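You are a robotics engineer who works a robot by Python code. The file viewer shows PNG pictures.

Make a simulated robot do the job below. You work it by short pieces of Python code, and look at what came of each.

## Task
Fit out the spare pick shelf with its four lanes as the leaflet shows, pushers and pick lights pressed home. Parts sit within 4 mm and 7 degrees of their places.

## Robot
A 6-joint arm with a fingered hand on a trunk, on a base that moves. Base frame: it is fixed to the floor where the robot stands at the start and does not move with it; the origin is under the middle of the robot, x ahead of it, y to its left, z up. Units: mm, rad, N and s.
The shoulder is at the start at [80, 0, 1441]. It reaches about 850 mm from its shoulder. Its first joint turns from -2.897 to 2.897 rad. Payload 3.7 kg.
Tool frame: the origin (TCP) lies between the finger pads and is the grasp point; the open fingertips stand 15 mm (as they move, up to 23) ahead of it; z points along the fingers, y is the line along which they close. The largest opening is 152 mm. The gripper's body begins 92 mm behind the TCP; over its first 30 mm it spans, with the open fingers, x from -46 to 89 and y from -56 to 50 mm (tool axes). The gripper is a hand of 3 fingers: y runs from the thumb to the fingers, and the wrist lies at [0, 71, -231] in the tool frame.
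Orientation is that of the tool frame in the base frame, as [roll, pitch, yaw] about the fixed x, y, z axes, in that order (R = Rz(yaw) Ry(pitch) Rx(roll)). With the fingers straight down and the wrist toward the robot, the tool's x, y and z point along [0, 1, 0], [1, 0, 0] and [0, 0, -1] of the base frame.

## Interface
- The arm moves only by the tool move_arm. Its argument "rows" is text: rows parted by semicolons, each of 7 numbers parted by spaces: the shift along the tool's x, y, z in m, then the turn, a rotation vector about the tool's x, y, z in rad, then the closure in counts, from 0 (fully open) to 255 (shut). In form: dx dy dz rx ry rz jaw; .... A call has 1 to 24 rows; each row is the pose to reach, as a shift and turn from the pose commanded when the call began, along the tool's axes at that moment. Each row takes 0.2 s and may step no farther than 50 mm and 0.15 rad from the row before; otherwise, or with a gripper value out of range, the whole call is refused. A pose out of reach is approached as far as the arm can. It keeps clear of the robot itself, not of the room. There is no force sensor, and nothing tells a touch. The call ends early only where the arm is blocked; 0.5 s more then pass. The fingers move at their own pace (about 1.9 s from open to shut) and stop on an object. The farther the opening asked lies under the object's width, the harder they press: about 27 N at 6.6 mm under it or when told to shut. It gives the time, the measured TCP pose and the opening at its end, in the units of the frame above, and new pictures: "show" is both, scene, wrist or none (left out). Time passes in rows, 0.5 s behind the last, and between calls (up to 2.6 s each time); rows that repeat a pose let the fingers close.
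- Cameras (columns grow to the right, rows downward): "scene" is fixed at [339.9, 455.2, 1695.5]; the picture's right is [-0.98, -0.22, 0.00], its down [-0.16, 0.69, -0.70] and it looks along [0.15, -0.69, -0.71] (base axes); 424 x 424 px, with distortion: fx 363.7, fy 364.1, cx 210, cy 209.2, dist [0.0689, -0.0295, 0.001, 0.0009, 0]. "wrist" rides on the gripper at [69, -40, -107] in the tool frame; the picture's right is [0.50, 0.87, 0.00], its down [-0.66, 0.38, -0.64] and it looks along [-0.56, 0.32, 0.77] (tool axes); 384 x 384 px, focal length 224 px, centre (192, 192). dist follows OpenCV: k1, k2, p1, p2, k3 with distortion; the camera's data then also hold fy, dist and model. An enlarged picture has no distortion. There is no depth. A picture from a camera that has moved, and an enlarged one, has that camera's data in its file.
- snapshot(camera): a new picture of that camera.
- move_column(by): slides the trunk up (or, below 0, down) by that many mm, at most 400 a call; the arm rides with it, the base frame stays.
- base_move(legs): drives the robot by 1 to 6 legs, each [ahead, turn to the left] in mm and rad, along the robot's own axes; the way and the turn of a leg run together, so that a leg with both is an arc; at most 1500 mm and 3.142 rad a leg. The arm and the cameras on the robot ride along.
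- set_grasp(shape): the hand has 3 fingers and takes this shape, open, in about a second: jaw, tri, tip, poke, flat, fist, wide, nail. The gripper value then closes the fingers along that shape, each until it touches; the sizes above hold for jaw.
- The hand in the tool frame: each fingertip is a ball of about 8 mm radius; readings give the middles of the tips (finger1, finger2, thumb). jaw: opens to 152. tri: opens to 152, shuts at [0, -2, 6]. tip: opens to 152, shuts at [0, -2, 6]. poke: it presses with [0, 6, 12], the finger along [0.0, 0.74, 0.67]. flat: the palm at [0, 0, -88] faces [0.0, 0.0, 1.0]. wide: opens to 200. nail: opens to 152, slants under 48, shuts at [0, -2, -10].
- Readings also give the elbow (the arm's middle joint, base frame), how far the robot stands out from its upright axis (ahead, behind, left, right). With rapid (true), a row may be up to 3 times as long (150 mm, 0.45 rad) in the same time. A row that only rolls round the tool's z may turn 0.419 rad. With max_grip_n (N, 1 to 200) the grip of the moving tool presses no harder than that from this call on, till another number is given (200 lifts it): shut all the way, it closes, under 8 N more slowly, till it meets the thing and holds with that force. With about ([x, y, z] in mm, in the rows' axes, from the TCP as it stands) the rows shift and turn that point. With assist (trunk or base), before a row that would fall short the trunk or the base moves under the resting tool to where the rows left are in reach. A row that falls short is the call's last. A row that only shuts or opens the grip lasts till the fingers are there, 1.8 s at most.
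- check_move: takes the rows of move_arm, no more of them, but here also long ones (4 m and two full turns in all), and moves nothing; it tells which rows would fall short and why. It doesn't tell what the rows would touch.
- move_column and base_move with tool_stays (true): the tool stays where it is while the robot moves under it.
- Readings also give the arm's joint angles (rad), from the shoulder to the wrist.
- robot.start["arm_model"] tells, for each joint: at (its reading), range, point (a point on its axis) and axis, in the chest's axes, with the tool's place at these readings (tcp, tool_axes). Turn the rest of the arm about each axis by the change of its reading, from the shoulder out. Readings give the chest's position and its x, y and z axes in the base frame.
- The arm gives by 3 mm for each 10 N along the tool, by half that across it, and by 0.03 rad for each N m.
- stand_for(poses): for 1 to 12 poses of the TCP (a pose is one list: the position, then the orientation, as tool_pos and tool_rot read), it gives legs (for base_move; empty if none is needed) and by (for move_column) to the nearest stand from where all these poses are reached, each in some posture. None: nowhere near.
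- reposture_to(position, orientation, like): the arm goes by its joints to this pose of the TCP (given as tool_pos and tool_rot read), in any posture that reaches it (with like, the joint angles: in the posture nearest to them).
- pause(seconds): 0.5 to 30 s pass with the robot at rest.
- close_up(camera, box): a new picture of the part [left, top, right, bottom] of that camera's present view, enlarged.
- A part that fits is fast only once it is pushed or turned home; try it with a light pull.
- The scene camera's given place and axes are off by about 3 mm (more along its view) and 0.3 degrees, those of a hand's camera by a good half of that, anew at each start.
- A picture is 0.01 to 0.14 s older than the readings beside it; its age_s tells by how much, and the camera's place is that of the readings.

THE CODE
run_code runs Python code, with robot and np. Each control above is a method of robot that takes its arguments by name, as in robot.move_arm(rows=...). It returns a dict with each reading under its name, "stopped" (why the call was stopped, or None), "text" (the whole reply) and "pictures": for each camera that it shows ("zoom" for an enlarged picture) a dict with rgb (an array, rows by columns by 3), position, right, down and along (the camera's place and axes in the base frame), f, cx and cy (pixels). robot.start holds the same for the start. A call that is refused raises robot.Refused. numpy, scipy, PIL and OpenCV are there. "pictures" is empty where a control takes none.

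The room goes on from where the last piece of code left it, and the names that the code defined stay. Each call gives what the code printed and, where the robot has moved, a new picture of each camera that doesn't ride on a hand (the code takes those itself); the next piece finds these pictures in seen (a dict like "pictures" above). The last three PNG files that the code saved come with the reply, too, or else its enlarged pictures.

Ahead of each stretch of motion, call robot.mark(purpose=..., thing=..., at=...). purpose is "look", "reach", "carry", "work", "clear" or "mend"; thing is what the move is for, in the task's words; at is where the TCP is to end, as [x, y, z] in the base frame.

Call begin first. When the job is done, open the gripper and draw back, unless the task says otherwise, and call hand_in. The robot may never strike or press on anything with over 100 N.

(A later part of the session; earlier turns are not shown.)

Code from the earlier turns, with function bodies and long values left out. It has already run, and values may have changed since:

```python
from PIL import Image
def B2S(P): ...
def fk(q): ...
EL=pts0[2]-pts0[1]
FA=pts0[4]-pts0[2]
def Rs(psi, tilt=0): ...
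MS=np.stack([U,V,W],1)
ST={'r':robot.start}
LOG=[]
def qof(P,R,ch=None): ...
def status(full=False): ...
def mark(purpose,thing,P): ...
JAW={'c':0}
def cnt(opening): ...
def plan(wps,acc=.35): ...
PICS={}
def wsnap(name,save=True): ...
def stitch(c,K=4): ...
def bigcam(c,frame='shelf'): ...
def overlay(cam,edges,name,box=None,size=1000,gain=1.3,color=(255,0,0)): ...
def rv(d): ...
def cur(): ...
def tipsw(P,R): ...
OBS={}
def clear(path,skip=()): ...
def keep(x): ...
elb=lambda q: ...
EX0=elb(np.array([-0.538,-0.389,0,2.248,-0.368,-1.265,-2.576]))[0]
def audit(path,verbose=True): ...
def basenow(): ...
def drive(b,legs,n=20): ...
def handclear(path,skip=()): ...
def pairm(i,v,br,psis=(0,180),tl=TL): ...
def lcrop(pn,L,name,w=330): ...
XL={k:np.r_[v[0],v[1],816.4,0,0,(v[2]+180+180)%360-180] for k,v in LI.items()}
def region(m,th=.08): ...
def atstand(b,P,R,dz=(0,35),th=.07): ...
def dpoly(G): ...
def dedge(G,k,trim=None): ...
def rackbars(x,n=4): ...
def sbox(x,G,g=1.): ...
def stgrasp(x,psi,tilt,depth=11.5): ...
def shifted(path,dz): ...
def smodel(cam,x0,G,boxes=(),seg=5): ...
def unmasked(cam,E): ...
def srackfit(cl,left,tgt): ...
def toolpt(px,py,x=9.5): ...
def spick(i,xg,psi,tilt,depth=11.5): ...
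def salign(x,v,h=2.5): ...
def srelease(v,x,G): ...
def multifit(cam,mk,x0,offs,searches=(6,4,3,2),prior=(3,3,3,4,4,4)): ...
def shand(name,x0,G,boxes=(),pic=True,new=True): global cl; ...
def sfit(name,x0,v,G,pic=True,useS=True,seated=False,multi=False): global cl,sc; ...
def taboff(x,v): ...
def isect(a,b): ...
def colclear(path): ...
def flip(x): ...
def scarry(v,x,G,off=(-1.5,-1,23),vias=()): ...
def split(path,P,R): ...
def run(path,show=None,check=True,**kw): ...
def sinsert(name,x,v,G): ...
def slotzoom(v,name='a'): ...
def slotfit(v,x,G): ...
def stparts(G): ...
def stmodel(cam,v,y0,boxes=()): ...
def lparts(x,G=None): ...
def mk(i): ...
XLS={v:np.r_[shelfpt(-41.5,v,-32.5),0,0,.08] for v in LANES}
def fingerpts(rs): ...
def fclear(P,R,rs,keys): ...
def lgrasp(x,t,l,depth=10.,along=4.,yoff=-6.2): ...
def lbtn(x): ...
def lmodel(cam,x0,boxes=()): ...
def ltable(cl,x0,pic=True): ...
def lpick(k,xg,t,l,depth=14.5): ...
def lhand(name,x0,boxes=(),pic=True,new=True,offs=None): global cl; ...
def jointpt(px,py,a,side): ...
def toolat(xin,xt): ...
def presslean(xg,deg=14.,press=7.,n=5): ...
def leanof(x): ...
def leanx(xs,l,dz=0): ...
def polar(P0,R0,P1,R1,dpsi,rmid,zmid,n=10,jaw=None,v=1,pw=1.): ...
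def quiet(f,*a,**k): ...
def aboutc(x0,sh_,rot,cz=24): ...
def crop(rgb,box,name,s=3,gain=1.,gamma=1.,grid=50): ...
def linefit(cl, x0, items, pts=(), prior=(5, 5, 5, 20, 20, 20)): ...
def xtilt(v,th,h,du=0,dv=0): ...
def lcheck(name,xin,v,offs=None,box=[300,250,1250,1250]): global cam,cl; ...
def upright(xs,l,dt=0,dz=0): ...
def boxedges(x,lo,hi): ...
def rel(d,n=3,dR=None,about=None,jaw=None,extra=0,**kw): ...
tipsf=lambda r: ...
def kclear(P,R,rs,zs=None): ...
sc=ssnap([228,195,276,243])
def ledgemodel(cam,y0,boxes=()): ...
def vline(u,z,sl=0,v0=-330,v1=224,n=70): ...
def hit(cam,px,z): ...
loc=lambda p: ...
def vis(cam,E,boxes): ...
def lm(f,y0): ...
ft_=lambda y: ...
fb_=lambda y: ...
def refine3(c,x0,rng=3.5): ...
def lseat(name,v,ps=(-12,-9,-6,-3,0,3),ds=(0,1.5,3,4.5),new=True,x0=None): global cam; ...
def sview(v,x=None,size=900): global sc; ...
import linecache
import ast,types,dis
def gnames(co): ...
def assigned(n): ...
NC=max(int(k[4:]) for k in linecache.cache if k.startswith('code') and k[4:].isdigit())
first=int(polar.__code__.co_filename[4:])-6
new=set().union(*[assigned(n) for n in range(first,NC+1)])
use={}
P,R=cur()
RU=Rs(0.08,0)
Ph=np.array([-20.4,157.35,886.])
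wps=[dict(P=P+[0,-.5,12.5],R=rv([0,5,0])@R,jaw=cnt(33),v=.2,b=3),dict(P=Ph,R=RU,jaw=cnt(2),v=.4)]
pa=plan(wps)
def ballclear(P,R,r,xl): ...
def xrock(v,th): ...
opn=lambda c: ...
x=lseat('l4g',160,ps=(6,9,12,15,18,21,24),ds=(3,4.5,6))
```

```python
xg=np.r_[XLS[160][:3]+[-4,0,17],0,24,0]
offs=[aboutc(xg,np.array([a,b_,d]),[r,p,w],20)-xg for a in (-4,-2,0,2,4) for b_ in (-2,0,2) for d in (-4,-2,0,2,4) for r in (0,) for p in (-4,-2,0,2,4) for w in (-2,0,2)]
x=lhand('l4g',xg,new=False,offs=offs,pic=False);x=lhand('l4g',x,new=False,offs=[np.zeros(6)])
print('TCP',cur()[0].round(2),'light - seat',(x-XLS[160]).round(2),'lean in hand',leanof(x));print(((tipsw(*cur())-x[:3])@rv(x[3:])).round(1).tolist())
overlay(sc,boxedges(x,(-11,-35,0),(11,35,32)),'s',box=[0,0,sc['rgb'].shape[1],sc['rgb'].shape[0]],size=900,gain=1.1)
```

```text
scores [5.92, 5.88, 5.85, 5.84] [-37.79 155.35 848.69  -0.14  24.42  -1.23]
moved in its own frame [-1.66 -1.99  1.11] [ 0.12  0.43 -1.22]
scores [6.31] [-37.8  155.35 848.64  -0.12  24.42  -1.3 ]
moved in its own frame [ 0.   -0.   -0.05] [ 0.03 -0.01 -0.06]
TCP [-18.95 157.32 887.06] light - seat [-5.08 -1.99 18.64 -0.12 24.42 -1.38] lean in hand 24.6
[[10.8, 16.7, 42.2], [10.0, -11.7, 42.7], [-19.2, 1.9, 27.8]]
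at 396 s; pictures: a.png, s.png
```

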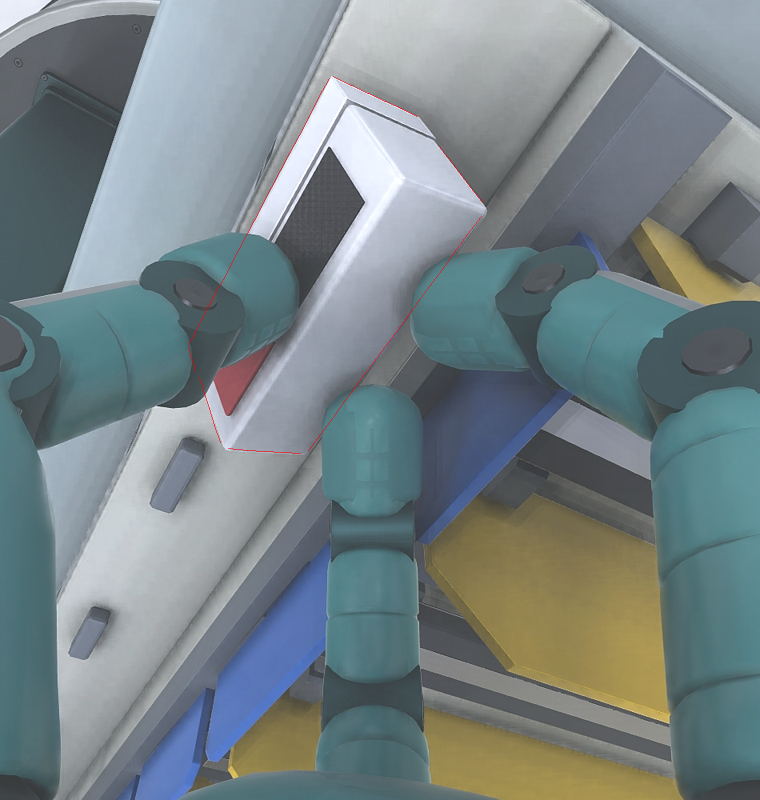

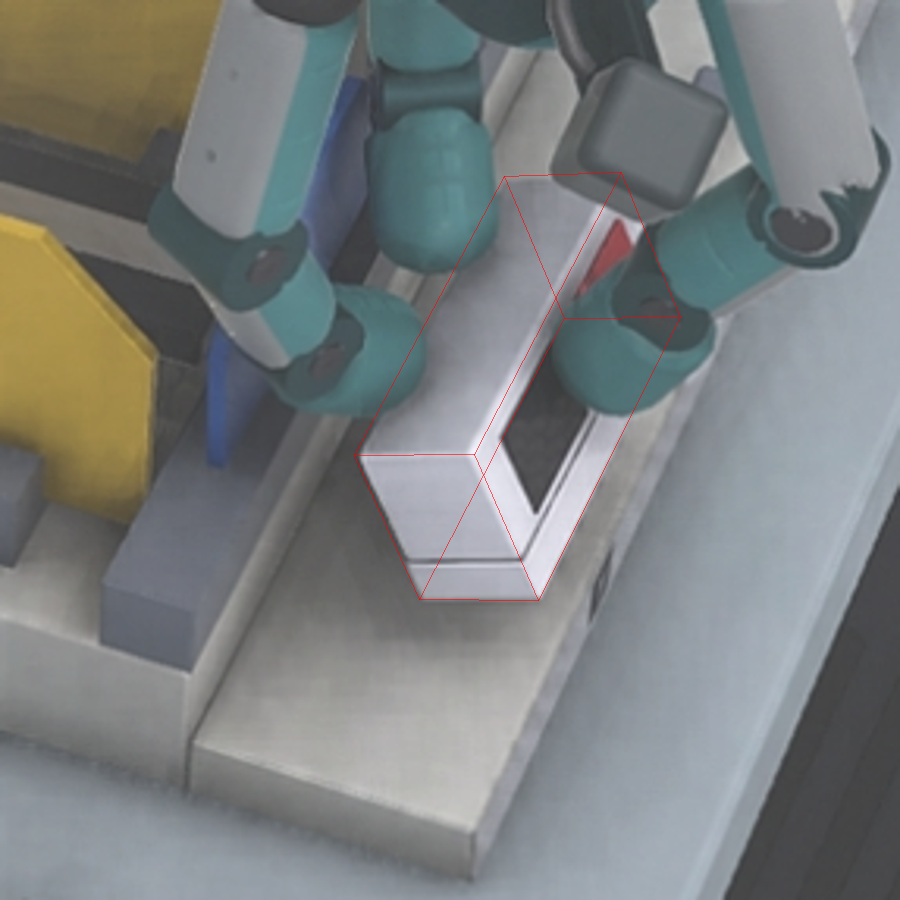

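```python
c=wsnap('tmp',False);stitch(c);b_=bigcam(c)['rgb'];a_=bigcam(PICS['l4g'])['rgb']
print(np.abs(a_[300:900,600:950].astype(float)-b_[300:900,600:950]).mean())
crop(b_,[500,300,1050,900],'a',1.8,1.2,1.)
xin=keep(x);xc=x.copy()
tp=np.array(ST['r']['fingertips']);rs=np.hypot(tp[:,0],tp[:,1])
for th,h in ((12,9),(5,7),(0,4.6),(0,0),(4,0)):
    Pt,Rt=toolat(xin,np.r_[XLS[160][:3]+[0,0,h],0,th,.08]);q=qof(Pt,Rt);print(th,h,Pt.round(1),q.round(2),round(elb(q)[0]-EX0),kclear(Pt,Rt,rs));handclear([(Pt,Rt,cnt(30))])
print(clear([(Pt,Rt,cnt(30))]))
```

```text
1.2354603174603174
12 9 [-22.6 159.5 880.6] [-1.66  0.3   0.    1.62  0.5  -1.86  1.77] 71 {160: 6.4}
hand clearance [('sp160', (7, 0, 6)), ('rail', (9, 0, 5)), ('sp60', (15, 0, 6)), ('trk160', (18, 0, 5))]
5 7 [-27.8 159.5 879.5] [-1.75  0.31  0.    1.6   0.37 -1.85  1.82] 59 {}
hand clearance [('rail', (13, 0, 5)), ('sp160', (13, 0, 5)), ('sp60', (20, 0, 6)), ('trk160', (23, 0, 5))]
0 4.6 [-31.5 159.5 877.4] [-1.81  0.32  0.    1.57  0.27 -1.83  1.84] 50 {}
hand clearance [('rail', (15, 0, 5)), ('sp160', (16, 0, 5)), ('ledge', (23, 0, 10)), ('sp60', (25, 0, 6))]
0 0 [-31.5 159.5 872.8] [-1.81  0.32  0.    1.56  0.27 -1.82  1.84] 50 {}
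hand clearance [('rail', (13, 0, 5)), ('sp160', (16, 0, 5)), ('ledge', (19, 0, 10)), ('shelf', (23, 0, 5))]
4 0 [-28.5 159.5 872.6] [-1.76  0.31  0.    1.58  0.34 -1.82  1.81] 57 {}
hand clearance [('rail', (10, 0, 5)), ('sp160', (14, 0, 5)), ('ledge', (20, 0, 10)), ('shelf', (21, 0, 5))]
clearance [('rail', (10, 0, 5)), ('sp160', (14, 0, 5)), ('ledge', (20, 0, 10)), ('shelf', (21, 0, 5))]
10
at 396 s; pictures: a.png
```

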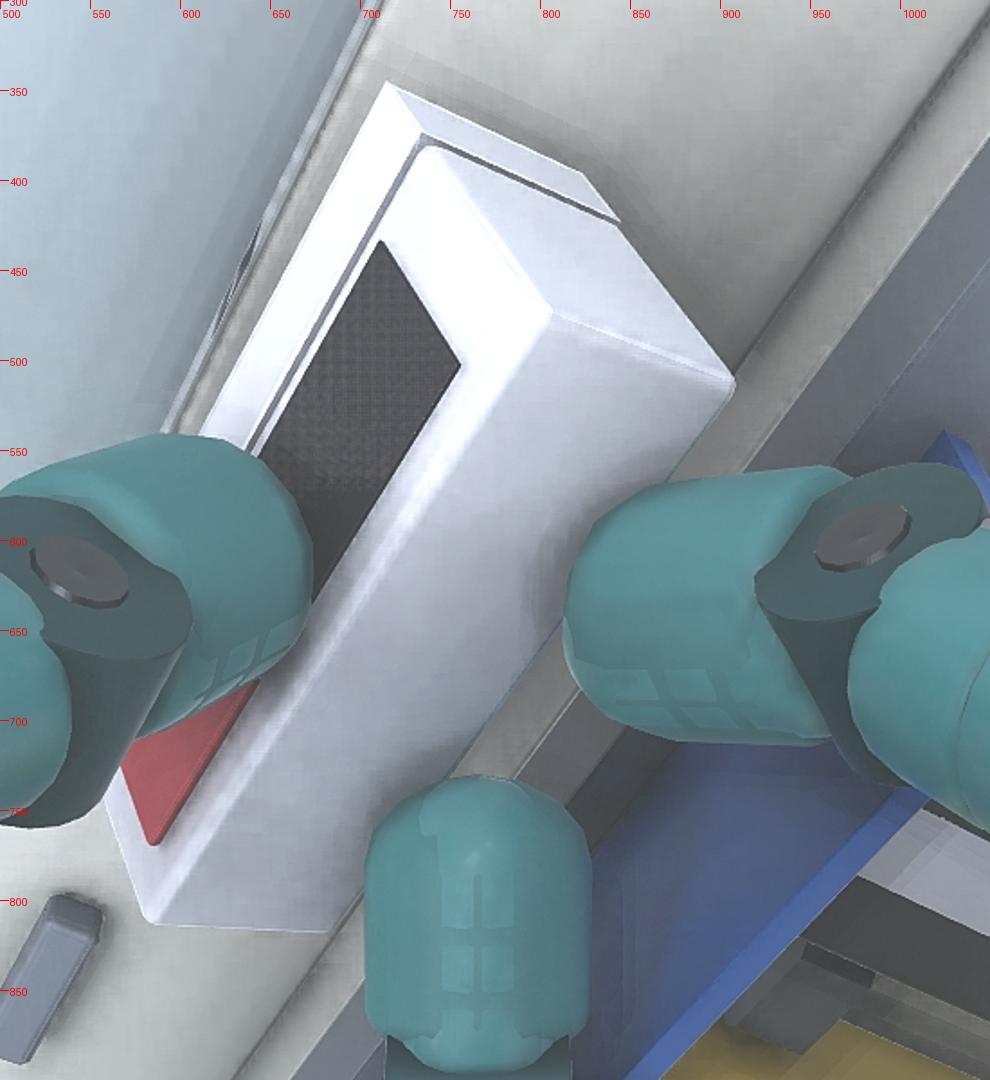

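```python
def xup(v,th,h,du=0,dv=0): return np.r_[XLS[v][:3]+[du,dv,h],0,th,.08]
wps=[]
for th,h,vv in ((8,12,.55),(0,8.8,.4)):
    Pt,Rt=toolat(xin,xup(160,th,h));wps.append(dict(P=Pt,R=Rt,v=vv,b=10))
pa=plan(wps);assert audit(pa);mark('mend','pick light',Pt);run(pa);status()
x=lseat('l4h_',160,ps=(-6,-3,0,3,6,9,12),ds=(4.5,6,7.5,9,10.5));sview(160,x)
```

```text
rows 8 min margin 0.13 at 0 elbow min 1.58 body 49 at 7 max dq 0.08 zmin 882 end q [-1.81  0.32  0.    1.58  0.27 -1.85  1.85]
t 398.3 stopped None | P [-32.5 156.5 881.8] psi 1.20 rx -24.44 tilt -0.06 | open 31.2 q [-1.812, 0.318, 0.0, 1.595, 0.278, -1.848, 1.847]
   S [  22. -232. 1380.] h -1.5 tips [[14.4, 8.7, 4.6], [-14.0, 7.7, 3.6], [0.2, -24.8, 5.1]]
fit [-0.1  -2.73  1.69  0.12  0.07  0.13] sd [0.03 0.1  0.04 0.02 0.02 0.02] n [225] mad [0.39]
scores [5.4, 5.4, 5.4, 5.4] [-34.17 157.38 837.84   0.5    1.28   0.2 ]
moved in its own frame [-1.44  0.04  7.84] [0.5  1.28 0.12]
scores [6.64] [-34.18 157.39 837.84   0.51   1.3    0.2 ]
moved in its own frame [-0.01  0.    0.  ] [ 0.    0.02 -0.01]
TCP [-32.44 159.23 880.11] light - seat [-1.45  0.04  7.84  0.51  1.3   0.12] lean in hand 25.8
[[10.4, 16.7, 41.8], [9.5, -11.6, 42.5], [-19.3, 1.9, 26.9]]
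at 398 s; pictures: scene, a.png, s.png
```

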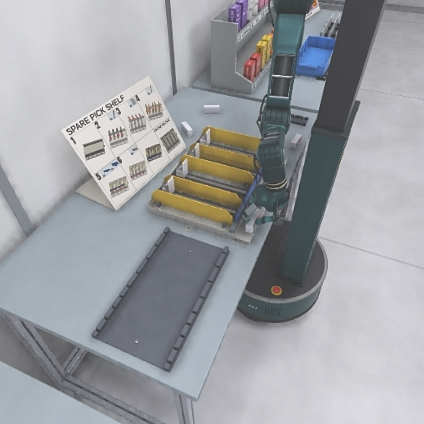

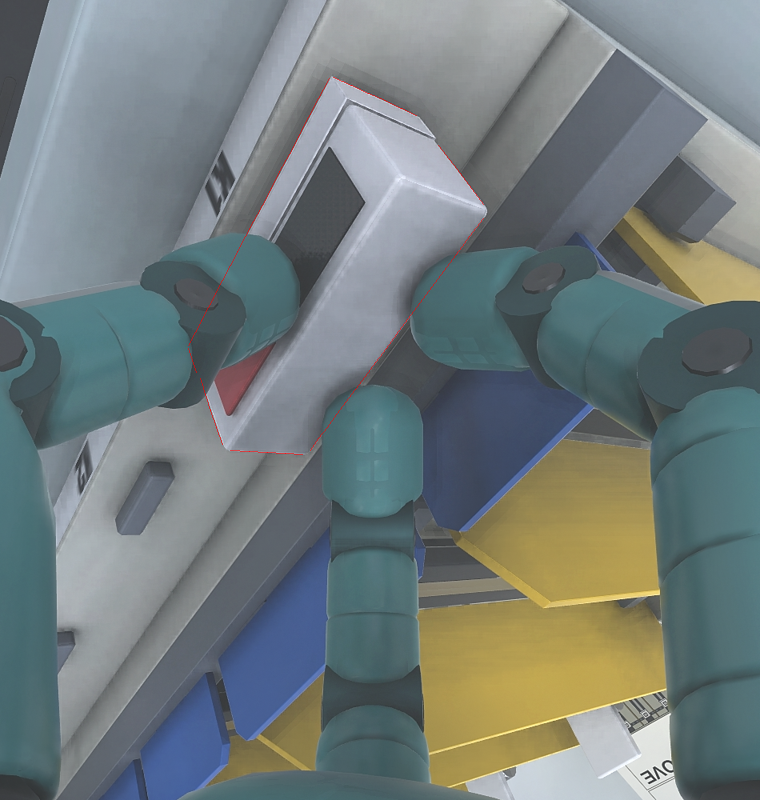

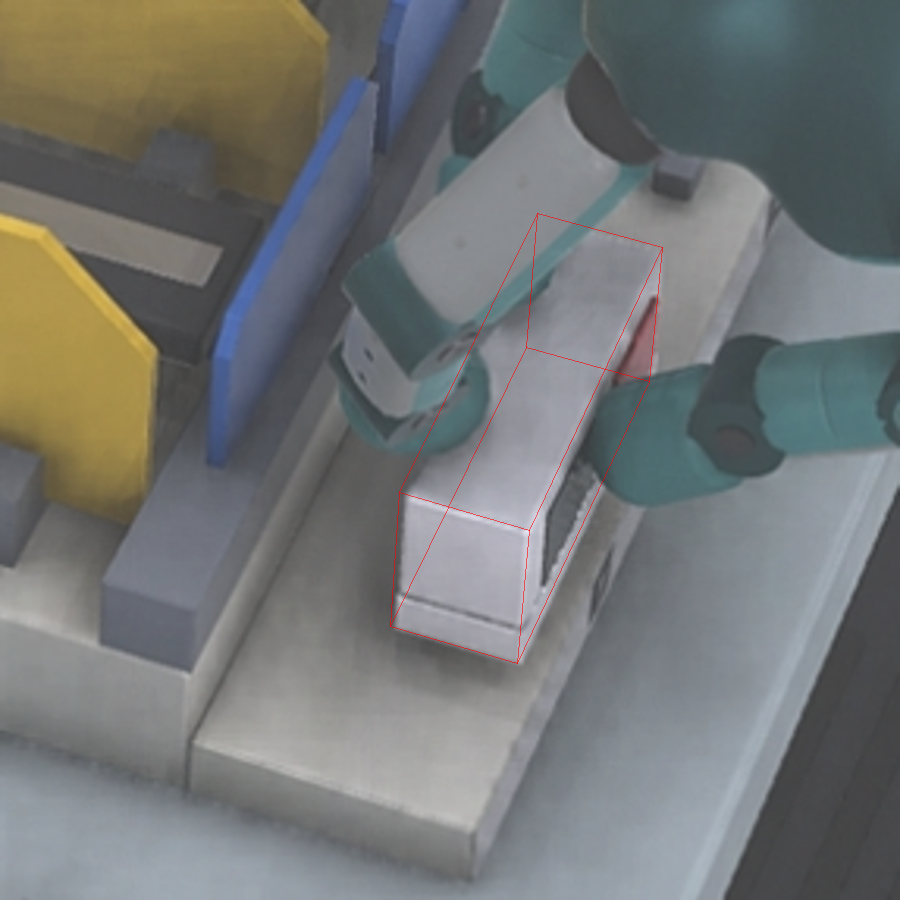

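```python
P,R=cur();mark('work','pick light',P+[1.5,0,-7.8])
pa=[(P+d,R,JAW['c']) for d in ([1.1,0,0],[1.1,0,-1.2],[1.1,0,-3],[1.3,0,-5.5],[1.6,0,-8.5],[1.9,0,-11.5],[2.1,0,-13.5])]
PCMD=(pa[-1][0],R);run(pa);status();print('chest tilt',(MS.T@np.array(ST['r']['chest axes'])[2]*1000)[:2].round(1))
x=lseat('l4i',160,ps=(-9,-6,-3,0,3,6,9,12),ds=(0,1.5,3,4.5,6,7.5));sview(160,x);print('lag',(cur()[0]-PCMD[0]).round(1))
```

```text
t 400.1 stopped None | P [-30.9 157.1 872.8] psi 1.20 rx -24.73 tilt 0.19 | open 32.2 q [-1.81, 0.318, 0.0, 1.559, 0.271, -1.819, 1.836]
   S [  21. -235. 1379.] h -1.5 tips [[14.4, 8.7, 4.6], [-15.4, 7.9, 2.2], [0.1, -24.4, 5.2]]
chest tilt [ 0.1 -1.6]
fit [ 0.42 -2.36  0.37 -0.26 -0.05 -0.11] sd [0.03 0.07 0.05 0.02 0.03 0.02] n [197] mad [0.15]
scores [6.87, 6.87, 6.86, 6.83] [-32.41 157.19 830.55   0.24  -0.13   0.4 ]
moved in its own frame [ 0.32 -0.16  0.55] [ 0.24 -0.13  0.32]
scores [7.32] [-32.38 157.23 830.59   0.29  -0.29   0.5 ]
moved in its own frame [0.03 0.04 0.04] [ 0.06 -0.17  0.1 ]
TCP [-31.36 159.48 872.44] light - seat [ 0.35 -0.11  0.59  0.29 -0.29  0.42] lean in hand 24.4
[[10.9, 17.0, 41.2], [9.6, -12.8, 43.1], [-18.9, 2.3, 27.0]]
lag [-1.   0.2  5.8]
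at 400 s; pictures: scene, a.png, s.png
```

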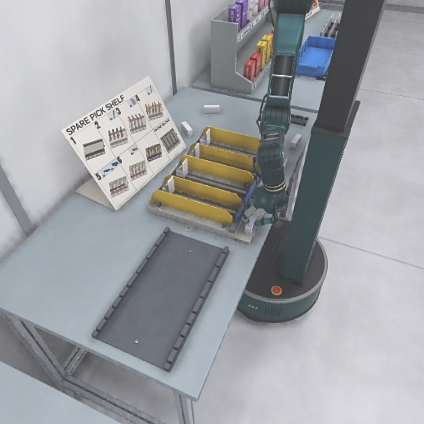

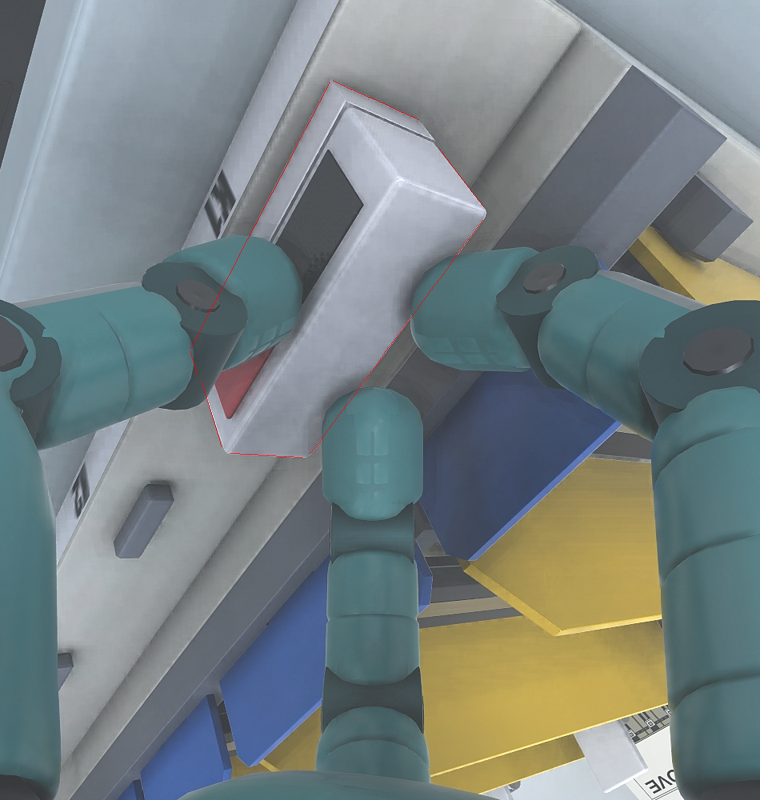

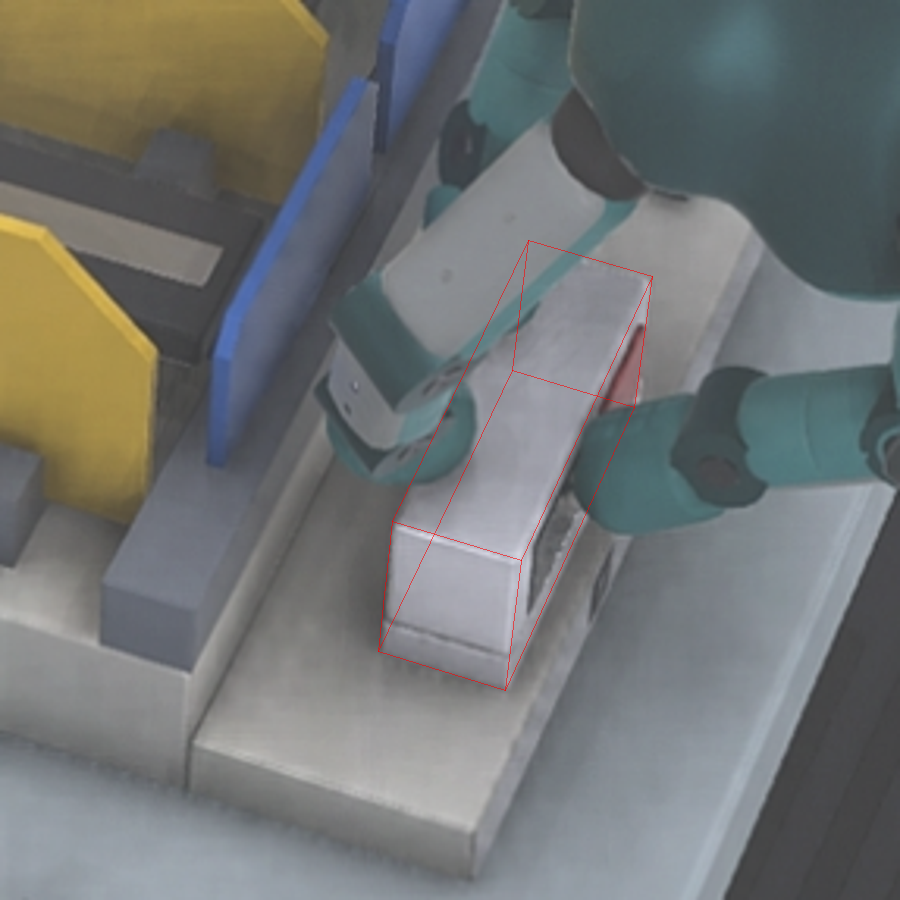

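```python
P,R=cur();mark('work','pick light',P+[0,0,2])
pa=[(P+d,R,JAW['c']) for d in ([.3,0,-2],[.5,0,-3.2],[0,0,0],[-.6,0,4],[-1,0,7],[-1.1,0,8.6])]
PCMD=(PCMD[0]+pa[-1][0]-P,R);run(pa);status();print('chest tilt',(MS.T@np.array(ST['r']['chest axes'])[2]*1000)[:2].round(1))
x=lseat('l4j',160,ps=(-9,-6,-3,0,3,6,9,12),ds=(0,1.5,3,4.5,6,7.5));sview(160);print('lag',(cur()[0]-PCMD[0]).round(1))
```

```text
t 401.4 stopped None | P [-31.1 157.1 873.6] psi 1.47 rx -24.61 tilt 0.56 | open 31.2 q [-1.81, 0.318, 0.0, 1.569, 0.274, -1.833, 1.84]
   S [  22. -232. 1378.] h -1.5 tips [[15.6, 9.4, 4.4], [-14.9, 8.7, 4.6], [-0.3, -25.3, 6.5]]
chest tilt [-0.1  0.8]
fit [-0.03 -2.41  0.44  0.   -0.18  0.13] sd [0.05 0.08 0.05 0.02 0.06 0.02] n [188] mad [0.39]
scores [6.83, 6.83, 6.83, 6.73] [-31.73 157.21 830.29   0.16  -0.81   0.16]
moved in its own frame [ 1.   -0.13  0.29] [ 0.16 -0.81  0.08]
scores [6.96] [-31.73 157.2  830.29   0.15  -0.79   0.17]
moved in its own frame [-0.01 -0.01  0.  ] [-0.01  0.03  0.01]
TCP [-31.1  159.48 873.16] light - seat [ 0.99 -0.14  0.29  0.15 -0.79  0.09] lean in hand 23.6
[[11.4, 18.2, 42.4], [11.3, -12.3, 42.3], [-19.3, 1.5, 26.8]]
lag [ 0.3  0.3 -2. ]
at 401 s; pictures: scene, a.png, s.png
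```

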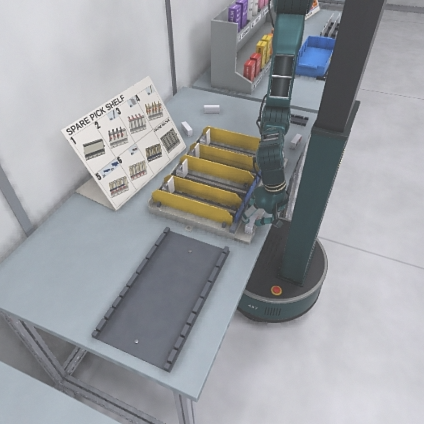

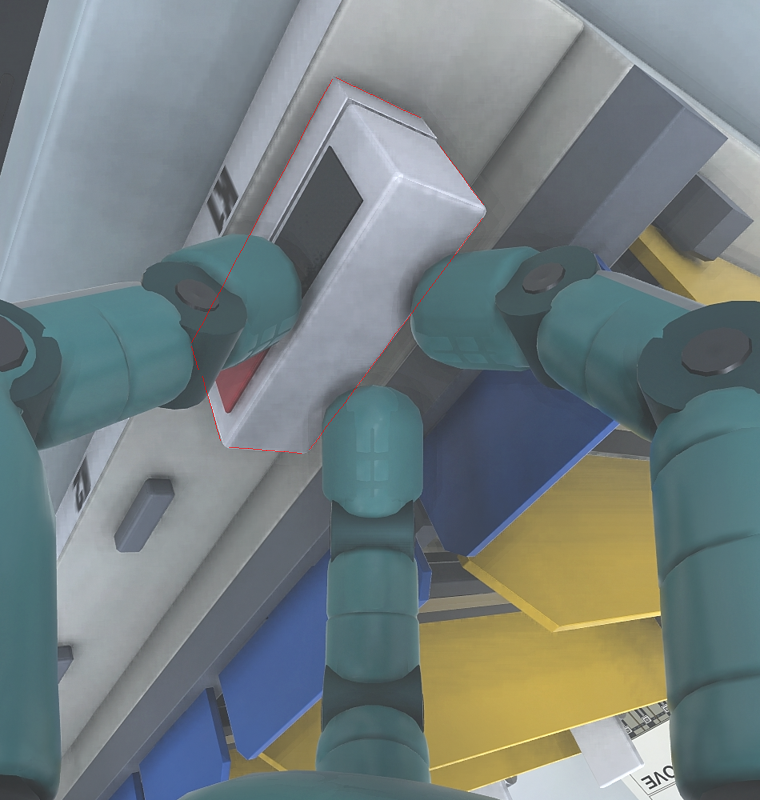

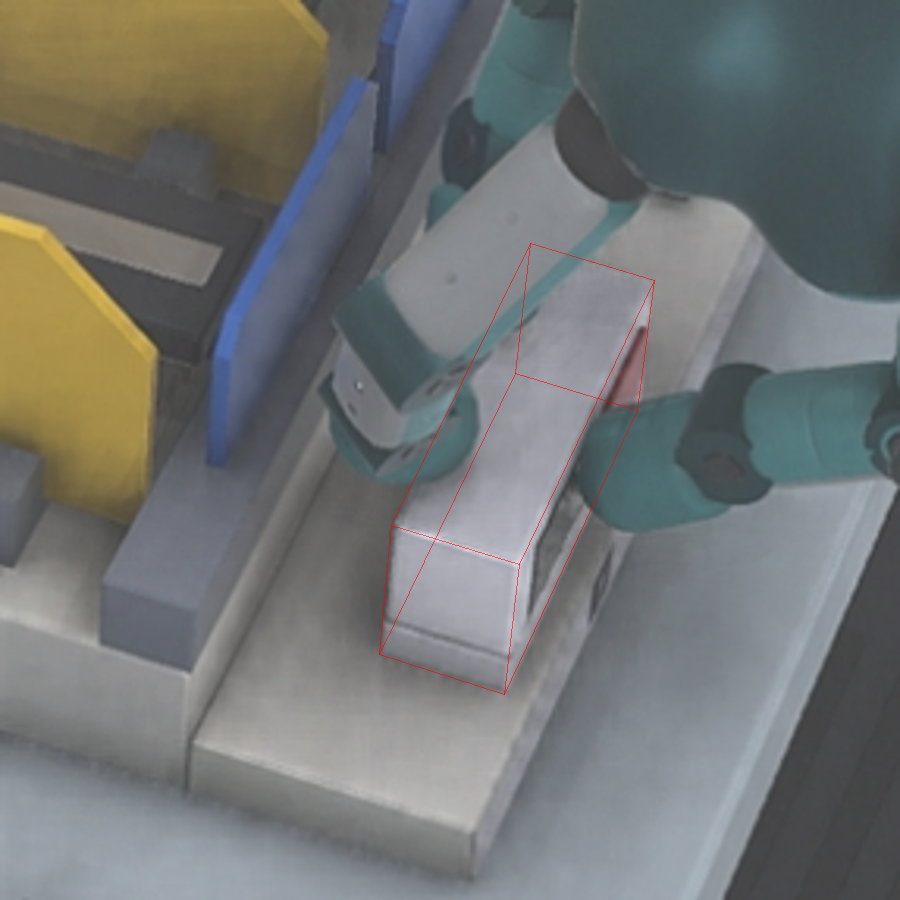

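```python
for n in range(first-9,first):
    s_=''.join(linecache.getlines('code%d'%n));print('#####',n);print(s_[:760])
Image.new('RGB',(8,8)).save('a.png')
```

```text
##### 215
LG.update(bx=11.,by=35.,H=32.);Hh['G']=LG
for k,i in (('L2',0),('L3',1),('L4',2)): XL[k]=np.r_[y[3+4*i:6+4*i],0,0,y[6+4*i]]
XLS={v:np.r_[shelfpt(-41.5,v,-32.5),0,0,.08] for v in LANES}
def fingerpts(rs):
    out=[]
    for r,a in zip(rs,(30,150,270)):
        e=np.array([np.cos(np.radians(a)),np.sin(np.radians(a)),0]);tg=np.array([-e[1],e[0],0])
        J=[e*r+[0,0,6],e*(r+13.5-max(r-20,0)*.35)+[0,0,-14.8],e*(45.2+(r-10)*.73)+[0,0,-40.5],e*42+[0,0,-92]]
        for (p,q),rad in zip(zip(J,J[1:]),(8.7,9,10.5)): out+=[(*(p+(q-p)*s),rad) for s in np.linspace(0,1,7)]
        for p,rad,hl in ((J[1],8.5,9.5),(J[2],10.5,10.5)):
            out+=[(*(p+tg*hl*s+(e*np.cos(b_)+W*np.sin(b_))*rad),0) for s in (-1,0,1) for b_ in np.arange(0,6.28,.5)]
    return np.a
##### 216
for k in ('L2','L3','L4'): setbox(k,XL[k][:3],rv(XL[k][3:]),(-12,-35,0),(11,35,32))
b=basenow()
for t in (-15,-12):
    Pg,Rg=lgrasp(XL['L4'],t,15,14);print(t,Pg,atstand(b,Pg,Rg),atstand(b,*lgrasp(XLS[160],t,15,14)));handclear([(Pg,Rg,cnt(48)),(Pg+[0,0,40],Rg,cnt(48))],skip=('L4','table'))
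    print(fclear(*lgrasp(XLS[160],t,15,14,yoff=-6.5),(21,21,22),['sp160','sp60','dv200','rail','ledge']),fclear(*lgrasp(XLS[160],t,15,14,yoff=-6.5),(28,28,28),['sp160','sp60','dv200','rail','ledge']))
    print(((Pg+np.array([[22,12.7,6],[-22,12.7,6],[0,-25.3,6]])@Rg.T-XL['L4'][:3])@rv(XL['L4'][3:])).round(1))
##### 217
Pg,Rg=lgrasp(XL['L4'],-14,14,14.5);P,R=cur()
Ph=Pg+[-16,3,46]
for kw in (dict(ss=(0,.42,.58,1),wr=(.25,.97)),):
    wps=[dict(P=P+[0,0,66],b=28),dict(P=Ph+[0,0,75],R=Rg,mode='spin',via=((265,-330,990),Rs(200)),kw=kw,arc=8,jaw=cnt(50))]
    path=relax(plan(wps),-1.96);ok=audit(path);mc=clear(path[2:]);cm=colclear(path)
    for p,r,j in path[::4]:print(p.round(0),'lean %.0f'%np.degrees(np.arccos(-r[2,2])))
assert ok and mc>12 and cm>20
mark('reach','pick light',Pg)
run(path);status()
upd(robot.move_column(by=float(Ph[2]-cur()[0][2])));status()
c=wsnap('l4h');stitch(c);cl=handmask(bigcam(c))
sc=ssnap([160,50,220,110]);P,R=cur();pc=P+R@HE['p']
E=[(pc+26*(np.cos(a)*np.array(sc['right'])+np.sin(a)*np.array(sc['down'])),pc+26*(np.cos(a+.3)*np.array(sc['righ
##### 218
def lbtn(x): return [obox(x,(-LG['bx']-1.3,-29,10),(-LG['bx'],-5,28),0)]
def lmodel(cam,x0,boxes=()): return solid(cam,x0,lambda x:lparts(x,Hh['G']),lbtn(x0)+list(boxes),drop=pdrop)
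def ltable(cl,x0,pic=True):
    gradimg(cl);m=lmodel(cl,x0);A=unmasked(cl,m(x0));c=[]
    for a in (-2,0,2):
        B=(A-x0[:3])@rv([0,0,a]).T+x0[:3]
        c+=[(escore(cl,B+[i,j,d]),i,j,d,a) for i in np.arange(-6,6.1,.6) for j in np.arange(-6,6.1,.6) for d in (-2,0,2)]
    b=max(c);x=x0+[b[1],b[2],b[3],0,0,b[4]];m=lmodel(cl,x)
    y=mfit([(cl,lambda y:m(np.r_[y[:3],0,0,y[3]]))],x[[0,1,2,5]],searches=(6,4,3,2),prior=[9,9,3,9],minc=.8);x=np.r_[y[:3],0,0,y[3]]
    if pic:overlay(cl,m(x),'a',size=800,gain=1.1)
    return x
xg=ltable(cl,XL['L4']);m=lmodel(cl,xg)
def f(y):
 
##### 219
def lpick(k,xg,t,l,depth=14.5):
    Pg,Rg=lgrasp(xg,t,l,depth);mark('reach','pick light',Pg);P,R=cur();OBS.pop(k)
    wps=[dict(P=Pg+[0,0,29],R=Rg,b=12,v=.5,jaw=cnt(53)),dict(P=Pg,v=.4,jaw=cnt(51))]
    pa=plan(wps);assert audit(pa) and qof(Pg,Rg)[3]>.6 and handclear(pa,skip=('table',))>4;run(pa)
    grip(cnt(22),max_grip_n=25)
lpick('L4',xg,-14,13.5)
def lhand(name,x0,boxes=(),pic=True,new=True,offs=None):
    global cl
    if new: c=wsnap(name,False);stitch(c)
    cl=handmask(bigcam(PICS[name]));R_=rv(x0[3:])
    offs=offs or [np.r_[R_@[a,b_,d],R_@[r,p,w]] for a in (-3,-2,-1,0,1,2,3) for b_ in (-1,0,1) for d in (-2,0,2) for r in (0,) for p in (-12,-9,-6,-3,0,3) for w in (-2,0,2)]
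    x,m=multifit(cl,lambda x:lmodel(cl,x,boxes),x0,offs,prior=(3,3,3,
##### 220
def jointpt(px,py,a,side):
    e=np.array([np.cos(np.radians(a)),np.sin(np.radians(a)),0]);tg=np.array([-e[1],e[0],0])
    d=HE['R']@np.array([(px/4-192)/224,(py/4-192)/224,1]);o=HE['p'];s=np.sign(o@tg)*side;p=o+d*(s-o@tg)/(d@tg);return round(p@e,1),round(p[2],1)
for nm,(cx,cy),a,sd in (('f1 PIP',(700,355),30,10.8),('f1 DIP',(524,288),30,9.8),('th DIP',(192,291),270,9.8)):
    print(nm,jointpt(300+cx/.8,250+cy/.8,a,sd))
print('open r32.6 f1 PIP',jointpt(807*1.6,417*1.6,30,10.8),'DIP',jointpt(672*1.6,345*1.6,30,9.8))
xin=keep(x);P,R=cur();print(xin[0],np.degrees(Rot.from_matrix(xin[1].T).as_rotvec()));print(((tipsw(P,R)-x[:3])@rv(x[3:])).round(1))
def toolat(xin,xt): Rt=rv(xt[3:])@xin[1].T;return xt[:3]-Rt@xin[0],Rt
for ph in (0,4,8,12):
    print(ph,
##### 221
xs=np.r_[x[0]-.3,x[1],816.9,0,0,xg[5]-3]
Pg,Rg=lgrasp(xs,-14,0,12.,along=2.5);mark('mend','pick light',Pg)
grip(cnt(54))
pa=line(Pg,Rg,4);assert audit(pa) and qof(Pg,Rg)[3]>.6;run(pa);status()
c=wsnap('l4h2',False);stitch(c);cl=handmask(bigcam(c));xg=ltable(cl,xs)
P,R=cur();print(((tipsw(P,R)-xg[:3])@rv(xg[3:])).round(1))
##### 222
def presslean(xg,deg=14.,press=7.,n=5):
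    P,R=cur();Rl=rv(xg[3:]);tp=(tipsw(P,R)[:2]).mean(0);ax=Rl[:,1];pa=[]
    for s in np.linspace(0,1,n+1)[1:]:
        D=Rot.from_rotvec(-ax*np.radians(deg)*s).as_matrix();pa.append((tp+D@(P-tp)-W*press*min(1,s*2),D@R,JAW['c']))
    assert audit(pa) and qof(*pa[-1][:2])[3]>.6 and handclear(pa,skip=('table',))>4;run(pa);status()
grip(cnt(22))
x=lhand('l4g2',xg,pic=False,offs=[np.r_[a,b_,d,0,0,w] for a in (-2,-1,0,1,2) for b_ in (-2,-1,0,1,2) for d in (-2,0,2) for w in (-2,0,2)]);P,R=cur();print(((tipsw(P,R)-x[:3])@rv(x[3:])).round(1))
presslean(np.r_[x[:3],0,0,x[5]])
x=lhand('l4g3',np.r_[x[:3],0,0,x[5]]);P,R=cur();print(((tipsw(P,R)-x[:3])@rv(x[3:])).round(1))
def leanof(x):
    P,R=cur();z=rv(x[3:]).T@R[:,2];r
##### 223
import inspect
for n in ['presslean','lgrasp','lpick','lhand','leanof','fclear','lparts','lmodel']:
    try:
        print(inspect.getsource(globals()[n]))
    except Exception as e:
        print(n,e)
at 401 s; pictures: a.png
```

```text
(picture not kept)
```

```python
ims=[bigcam(PICS[n])['rgb'][300:1000,350:1150] for n in ('l4h','l4g2','l4h2','l4g3')]
Image.fromarray(np.vstack([np.hstack(ims[:2]),np.hstack(ims[2:])])).resize((1280,1120)).save('a.png')
for i in range(176,184): print(i,LOG[i]['t'],B2S(LOG[i]['tool_pos']).round(1),LOG[i]['opening'],LOG[i]['fingertips'])
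```

```text
176 369.9 [ 488.2 -508.7  964.7] 47.8 [[27.9, 15.8, 5.9], [-28.4, 17.1, 6.4], [0.2, -33.1, 7.1]]
177 371.4 [ 489.  -510.1  888.3] 47.8 [[27.9, 15.8, 5.9], [-28.4, 17.1, 6.4], [0.2, -33.1, 7.1]]
178 372.5 [ 497.  -513.4  843.4] 50.0 [[29.5, 17.7, 6.3], [-29.9, 17.6, 6.5], [-1.1, -32.7, 5.9]]
179 373.8 [ 496.3 -514.7  842.4] 31.7 [[12.3, 7.0, 2.2], [-11.9, 7.4, 2.1], [0.2, -26.7, 6.9]]
180 375.2 [ 495.9 -515.   843. ] 60.9 [[30.7, 17.5, 5.6], [-31.1, 17.7, 5.9], [0.1, -38.1, 5.4]]
181 376.7 [ 493.1 -511.4  839.9] 45.5 [[15.8, 8.0, 0.5], [-14.6, 7.6, 0.1], [0.5, -26.3, 2.1]]
182 378.1 [ 492.6 -511.7  839.9] 30.3 [[12.7, 7.8, 3.2], [-12.5, 8.4, 2.3], [0.3, -24.9, 6.6]]
183 379.7 [ 496.4 -512.5  842.7] 30.6 [[12.6, 7.4, 2.3], [-11.5, 7.2, 3.2], [0.3, -24.9, 6.6]]
at 401 s; pictures: a.png
```

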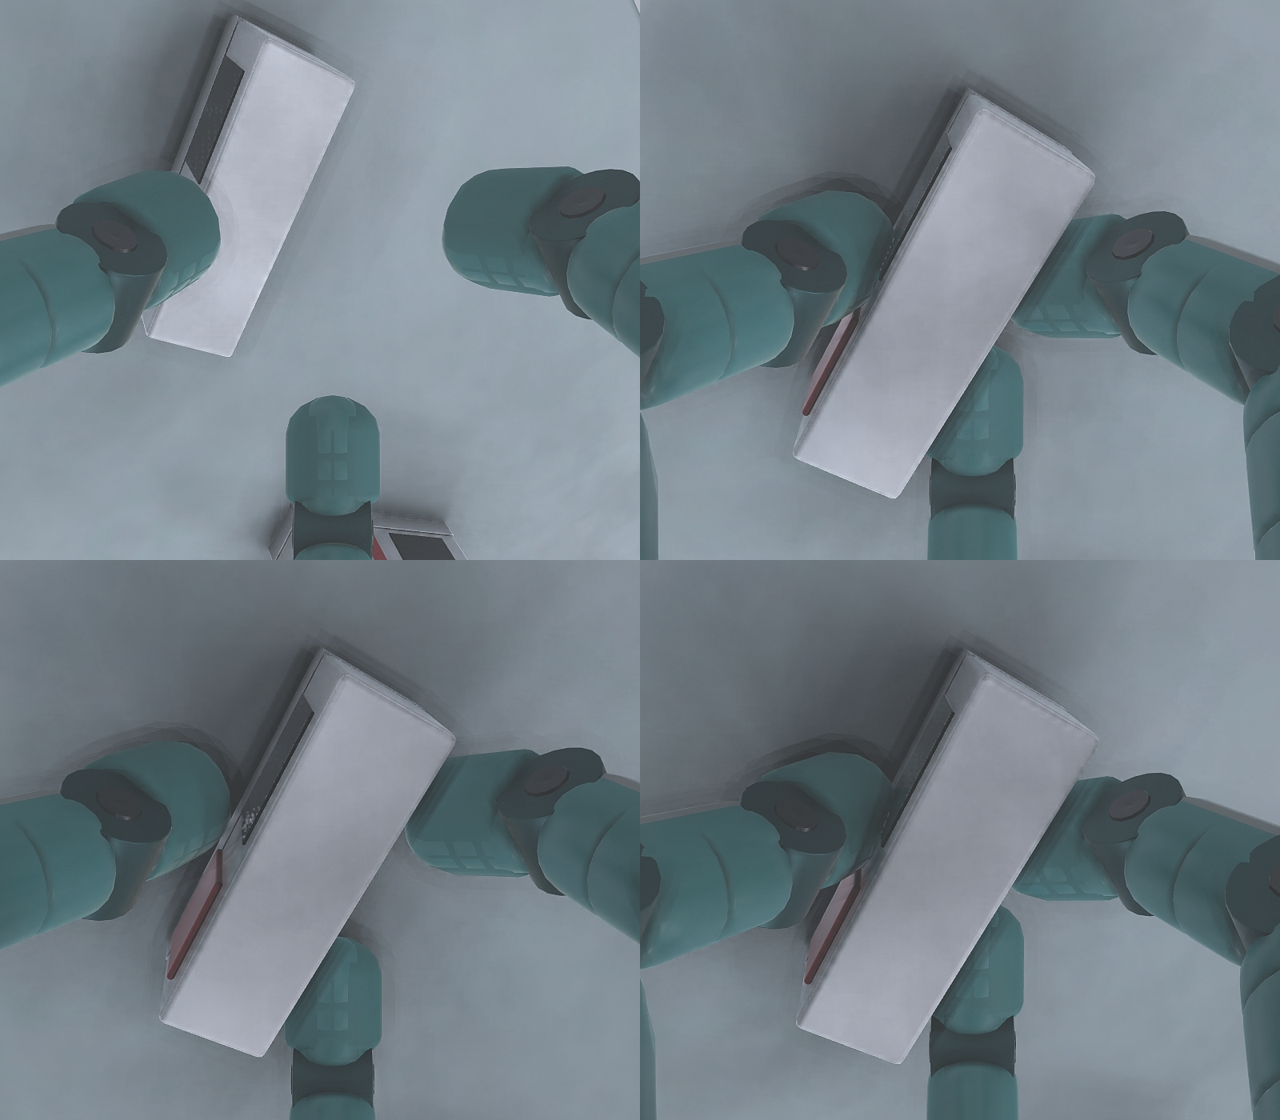

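```python
print({k:np.round(v,1) for k,v in XL.items()});print(list(OBS.keys()))
Image.new('RGB',(8,8)).save('a.png')
```

```text
{'L1': array([ -47.2, -346.8,  816.4,    0. ,    0. ,   -7.8]), 'L2': array([ 397.7, -259.3,  816.4,    0. ,    0. ,   49.9]), 'L3': array([ 365.3, -449.4,  816.4,    0. ,    0. ,  114.1]), 'L4': array([ 503.8, -512.2,  816.4,    0. ,    0. , -157.7])}
['table', 'shelf', 'rail', 'ledge', 'wall', 'trk160', 'trk60', 'trk-40', 'trk-140', 'leaflet', 'roomwall', 'post', 'nextshelf', 'L1', 'L2', 'L3', 'pu-140', 'pub-140', 'pu-40', 'pub-40', 'pu60', 'pub60', 'pu160', 'pub160', 'dv200', 'dv120', 'dv0', 'dv-80', 'dv-200', 'srack', 'sp-40', 'sp-140', 'sp160', 'sp60']
at 401 s; pictures: a.png
```

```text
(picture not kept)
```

```python
def lgrasp2(x,t,l,zf=28.,along=3.,rt=24.):
    # finger contact at height zf on the back face, thumb meets the front face at radius rt
    R=rv(x[3:6])@rv([0,-l,0])@Rs(0,t);span=32.3/np.cos(np.radians(l));rf=2*(span-rt)
    pf=x[:3]+rv(x[3:6])@[16.3,along,zf];return pf-R@[0,rf/2,5.],R
b=basenow();bY=np.array([-45,180,0.])
for nm,bb in (('here',b),('Y',bY)):
    print(nm)
    for k in ('L1','L2','L3'): print(' ',k,[(t,atstand(bb,*lgrasp2(XL[k],t,22))) for t in (-15,-8,0,8,15)])
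    for v in (60,-40,-140):
        for l in (6,22): print(' ',v,l,[(t,atstand(bb,*lgrasp2(XLS[v],t,l))) for t in (-15,-8,0,8,15)])
Image.new('RGB',(8,8)).save('a.png')
```

```text
here
  L1 [(-15, 'A0.11[1405-1475]'), (-8, 'A0.05[]'), (0, 'A0.04[]'), (8, 'A-0.00[]'), (15, 'A-0.07[]')]
  L2 [(-15, 'A0.19[1455-1475]'), (-8, 'A0.20[1445-1475]'), (0, 'A0.23[1435-1475]'), (8, 'A0.28[1415-1475]'), (15, 'A0.34[1405-1475]')]
  L3 [(-15, 'A0.34[1295-1465]'), (-8, 'A0.37[1285-1475]'), (0, 'A0.39[1285-1475]'), (8, 'A0.40[1275-1475]'), (15, 'A0.40[1265-1475]')]
  60 6 [(-15, 'B0.41[1335-1475]'), (-8, 'B0.43[1365-1475]'), (0, 'B0.32[1395-1475]'), (8, 'B0.24[1425-1475]'), (15, 'B0.18[1445-1475]')]
  60 22 [(-15, 'B0.23[1335-1475]'), (-8, 'B0.26[1365-1475]'), (0, 'B0.28[1395-1475]'), (8, 'B0.28[1415-1475]'), (15, 'B0.25[1435-1475]')]
  -40 6 [(-15, 'B0.07[1375-1475]'), (-8, 'B0.17[1365-1475]'), (0, 'B0.28[1395-1475]'), (8, 'B0.23[1425-1475]'), (15, 'B0.15[1455-1475]')]
  -40 22 [(-15, 'B0.09[1365-1475]'), (-8, 'B0.12[1355-1475]'), (0, 'B0.21[1385-1475]'), (8, 'B0.22[1415-1475]'), (15, 'B0.22[1435-1475]')]
  -140 6 [(-15, 'B-0.26[]'), (-8, 'B-0.16[]'), (0, 'B-0.06[]'), (8, 'B0.05[]'), (15, 'B0.15[1435-1475]')]
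  -140 22 [(-15, 'B-0.12[]'), (-8, 'B-0.06[]'), (0, 'B0.02[]'), (8, 'B0.08[1385-1475]'), (15, 'B0.12[1405-1475]')]
Y
  L1 [(-15, 'A0.01[]'), (-8, 'A0.12[1245-1275]'), (0, 'A0.22[1255-1355]'), (8, 'A0.32[1255-1405]'), (15, 'A0.39[1245-1445]')]
  L2 [(-15, 'A-1.00[]'), (-8, 'A-0.00[]'), (0, 'A0.17[1165-1255]'), (8, 'A0.28[1185-1335]'), (15, 'A0.36[1185-1385]')]
  L3 [(-15, 'A-1.00[]'), (-8, 'A-1.00[]'), (0, 'A-1.00[]'), (8, 'A-1.00[]'), (15, 'B-1.00[]')]
  60 6 [(-15, 'A0.22[1435-1475]'), (-8, 'A0.14[1395-1475]'), (0, 'A0.03[]'), (8, 'A-0.07[]'), (15, 'A-0.17[]')]
  60 22 [(-15, 'A0.15[1415-1475]'), (-8, 'A0.07[]'), (0, 'A0.02[]'), (8, 'A0.03[]'), (15, 'A-0.03[]')]
  -40 6 [(-15, 'A0.18[1445-1475]'), (-8, 'A0.25[1425-1475]'), (0, 'A0.36[1385-1475]'), (8, 'A0.26[1355-1475]'), (15, 'A0.16[1365-1475]')]
  -40 22 [(-15, 'A0.23[1435-1475]'), (-8, 'A0.23[1415-1475]'), (0, 'A0.19[1385-1475]'), (8, 'A0.16[1355-1475]'), (15, 'A0.09[1345-1475]')]
  -140 6 [(-15, 'A0.23[1425-1475]'), (-8, 'A0.28[1415-1475]'), (0, 'A0.36[1385-1475]'), (8, 'A0.42[1355-1475]'), (15, 'A0.42[1325-1475]')]
  -140 22 [(-15, 'A0.29[1415-1475]'), (-8, 'A0.31[1405-1475]'), (0, 'A0.27[1385-1475]'), (8, 'A0.28[1365-1475]'), (15, 'A0.25[1335-1475]')]
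at 401 s; pictures: a.png
```

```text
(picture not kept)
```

```python
for d in (120,200,280,340):
    bb=drive(b,[(-d,0)])[-1];print('back',d)
    for k in ('L1','L2','L3'): print(' ',k,[(t,atstand(bb,*lgrasp2(XL[k],t,22))) for t in (-8,0,8)])
    for v in (60,-40,-140):
        print(' ',v,[(t,atstand(bb,*lgrasp2(XLS[v],t,6)),atstand(bb,*lgrasp2(XLS[v],t,20))) for t in (-8,0,8)])
Image.new('RGB',(8,8)).save('a.png')
```

```text
back 120
  L1 [(-8, 'A0.13[1435-1475]'), (0, 'A0.03[]'), (8, 'A-0.07[]')]
  L2 [(-8, 'A0.12[1365-1385]'), (0, 'A0.20[1375-1425]'), (8, 'A0.26[1365-1455]')]
  L3 [(-8, 'A0.26[1175-1325]'), (0, 'A0.32[1185-1365]'), (8, 'A0.39[1185-1395]')]
  60 [(-8, 'B0.19[1445-1475]', 'B0.33[1405-1475]'), (0, 'B0.11[1465-1475]', 'B0.24[1435-1475]'), (8, 'B0.05[]', 'B0.16[1455-1475]')]
  -40 [(-8, 'B0.09[1475-1475]', 'B0.19[1405-1475]'), (0, 'B0.02[]', 'B0.22[1435-1475]'), (8, 'B-0.05[]', 'B0.12[1465-1475]')]
  -140 [(-8, 'B-0.13[]', 'B-0.17[]'), (0, 'B-0.09[]', 'B-0.01[]'), (8, 'B-0.13[]', 'B0.09[1455-1475]')]
back 200
  L1 [(-8, 'A0.09[1475-1475]'), (0, 'A0.08[1455-1475]'), (8, 'A-0.04[]')]
  L2 [(-8, 'A-0.03[]'), (0, 'A0.07[1275-1275]'), (8, 'A0.15[1285-1335]')]
  L3 [(-8, 'A-1.00[]'), (0, 'A0.05[]'), (8, 'A0.23[1105-1235]')]
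  60 [(-8, 'B0.08[1475-1475]', 'B0.24[1435-1475]'), (0, 'B0.03[]', 'B0.17[1455-1475]'), (8, 'B-0.01[]', 'B0.11[1465-1475]')]
  -40 [(-8, 'B-0.07[]', 'B0.17[1455-1475]'), (0, 'B-0.11[]', 'B0.10[1475-1475]'), (8, 'B-0.15[]', 'B0.03[]')]
  -140 [(-8, 'B-0.21[]', 'B-0.08[]'), (0, 'B-0.23[]', 'B0.03[]'), (8, 'B-0.25[]', 'B-0.00[]')]
back 280
  L1 [(-8, 'A0.03[]'), (0, 'A0.07[]'), (8, 'A0.09[1475-1475]')]
  L2 [(-8, 'A-1.00[]'), (0, 'A-1.00[]'), (8, 'A-1.00[]')]
  L3 [(-8, 'A-1.00[]'), (0, 'A-1.00[]'), (8, 'A-1.00[]')]
  60 [(-8, 'B0.03[]', 'B0.19[1445-1475]'), (0, 'B0.00[]', 'B0.14[1465-1475]'), (8, 'B-0.01[]', 'B0.10[1475-1475]')]
  -40 [(-8, 'B-0.13[]', 'B0.08[1475-1475]'), (0, 'B-0.15[]', 'B0.03[]'), (8, 'B-0.18[]', 'B-0.01[]')]
  -140 [(-8, 'B-0.25[]', 'B-0.01[]'), (0, 'B-0.26[]', 'B-0.03[]'), (8, 'B-0.28[]', 'B-0.06[]')]
back 340
  L1 [(-8, 'A0.03[]'), (0, 'A0.05[]'), (8, 'A0.07[]')]
  L2 [(-8, 'A-1.00[]'), (0, 'A-1.00[]'), (8, 'A-1.00[]')]
  L3 [(-8, 'A-1.00[]'), (0, 'A-1.00[]'), (8, 'A-1.00[]')]
  60 [(-8, 'B0.06[]', 'B0.19[1445-1475]'), (0, 'B0.05[]', 'B0.15[1455-1475]'), (8, 'B0.04[]', 'B0.14[1465-1475]')]
  -40 [(-8, 'B-0.11[]', 'B0.06[]'), (0, 'B-0.13[]', 'B0.03[]'), (8, 'B-0.14[]', 'B0.00[]')]
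  -140 [(-8, 'B-0.23[]', 'B-0.02[]'), (0, 'B-0.24[]', 'B-0.04[]'), (8, 'B-0.24[]', 'B-0.06[]')]
at 401 s; pictures: a.png
```

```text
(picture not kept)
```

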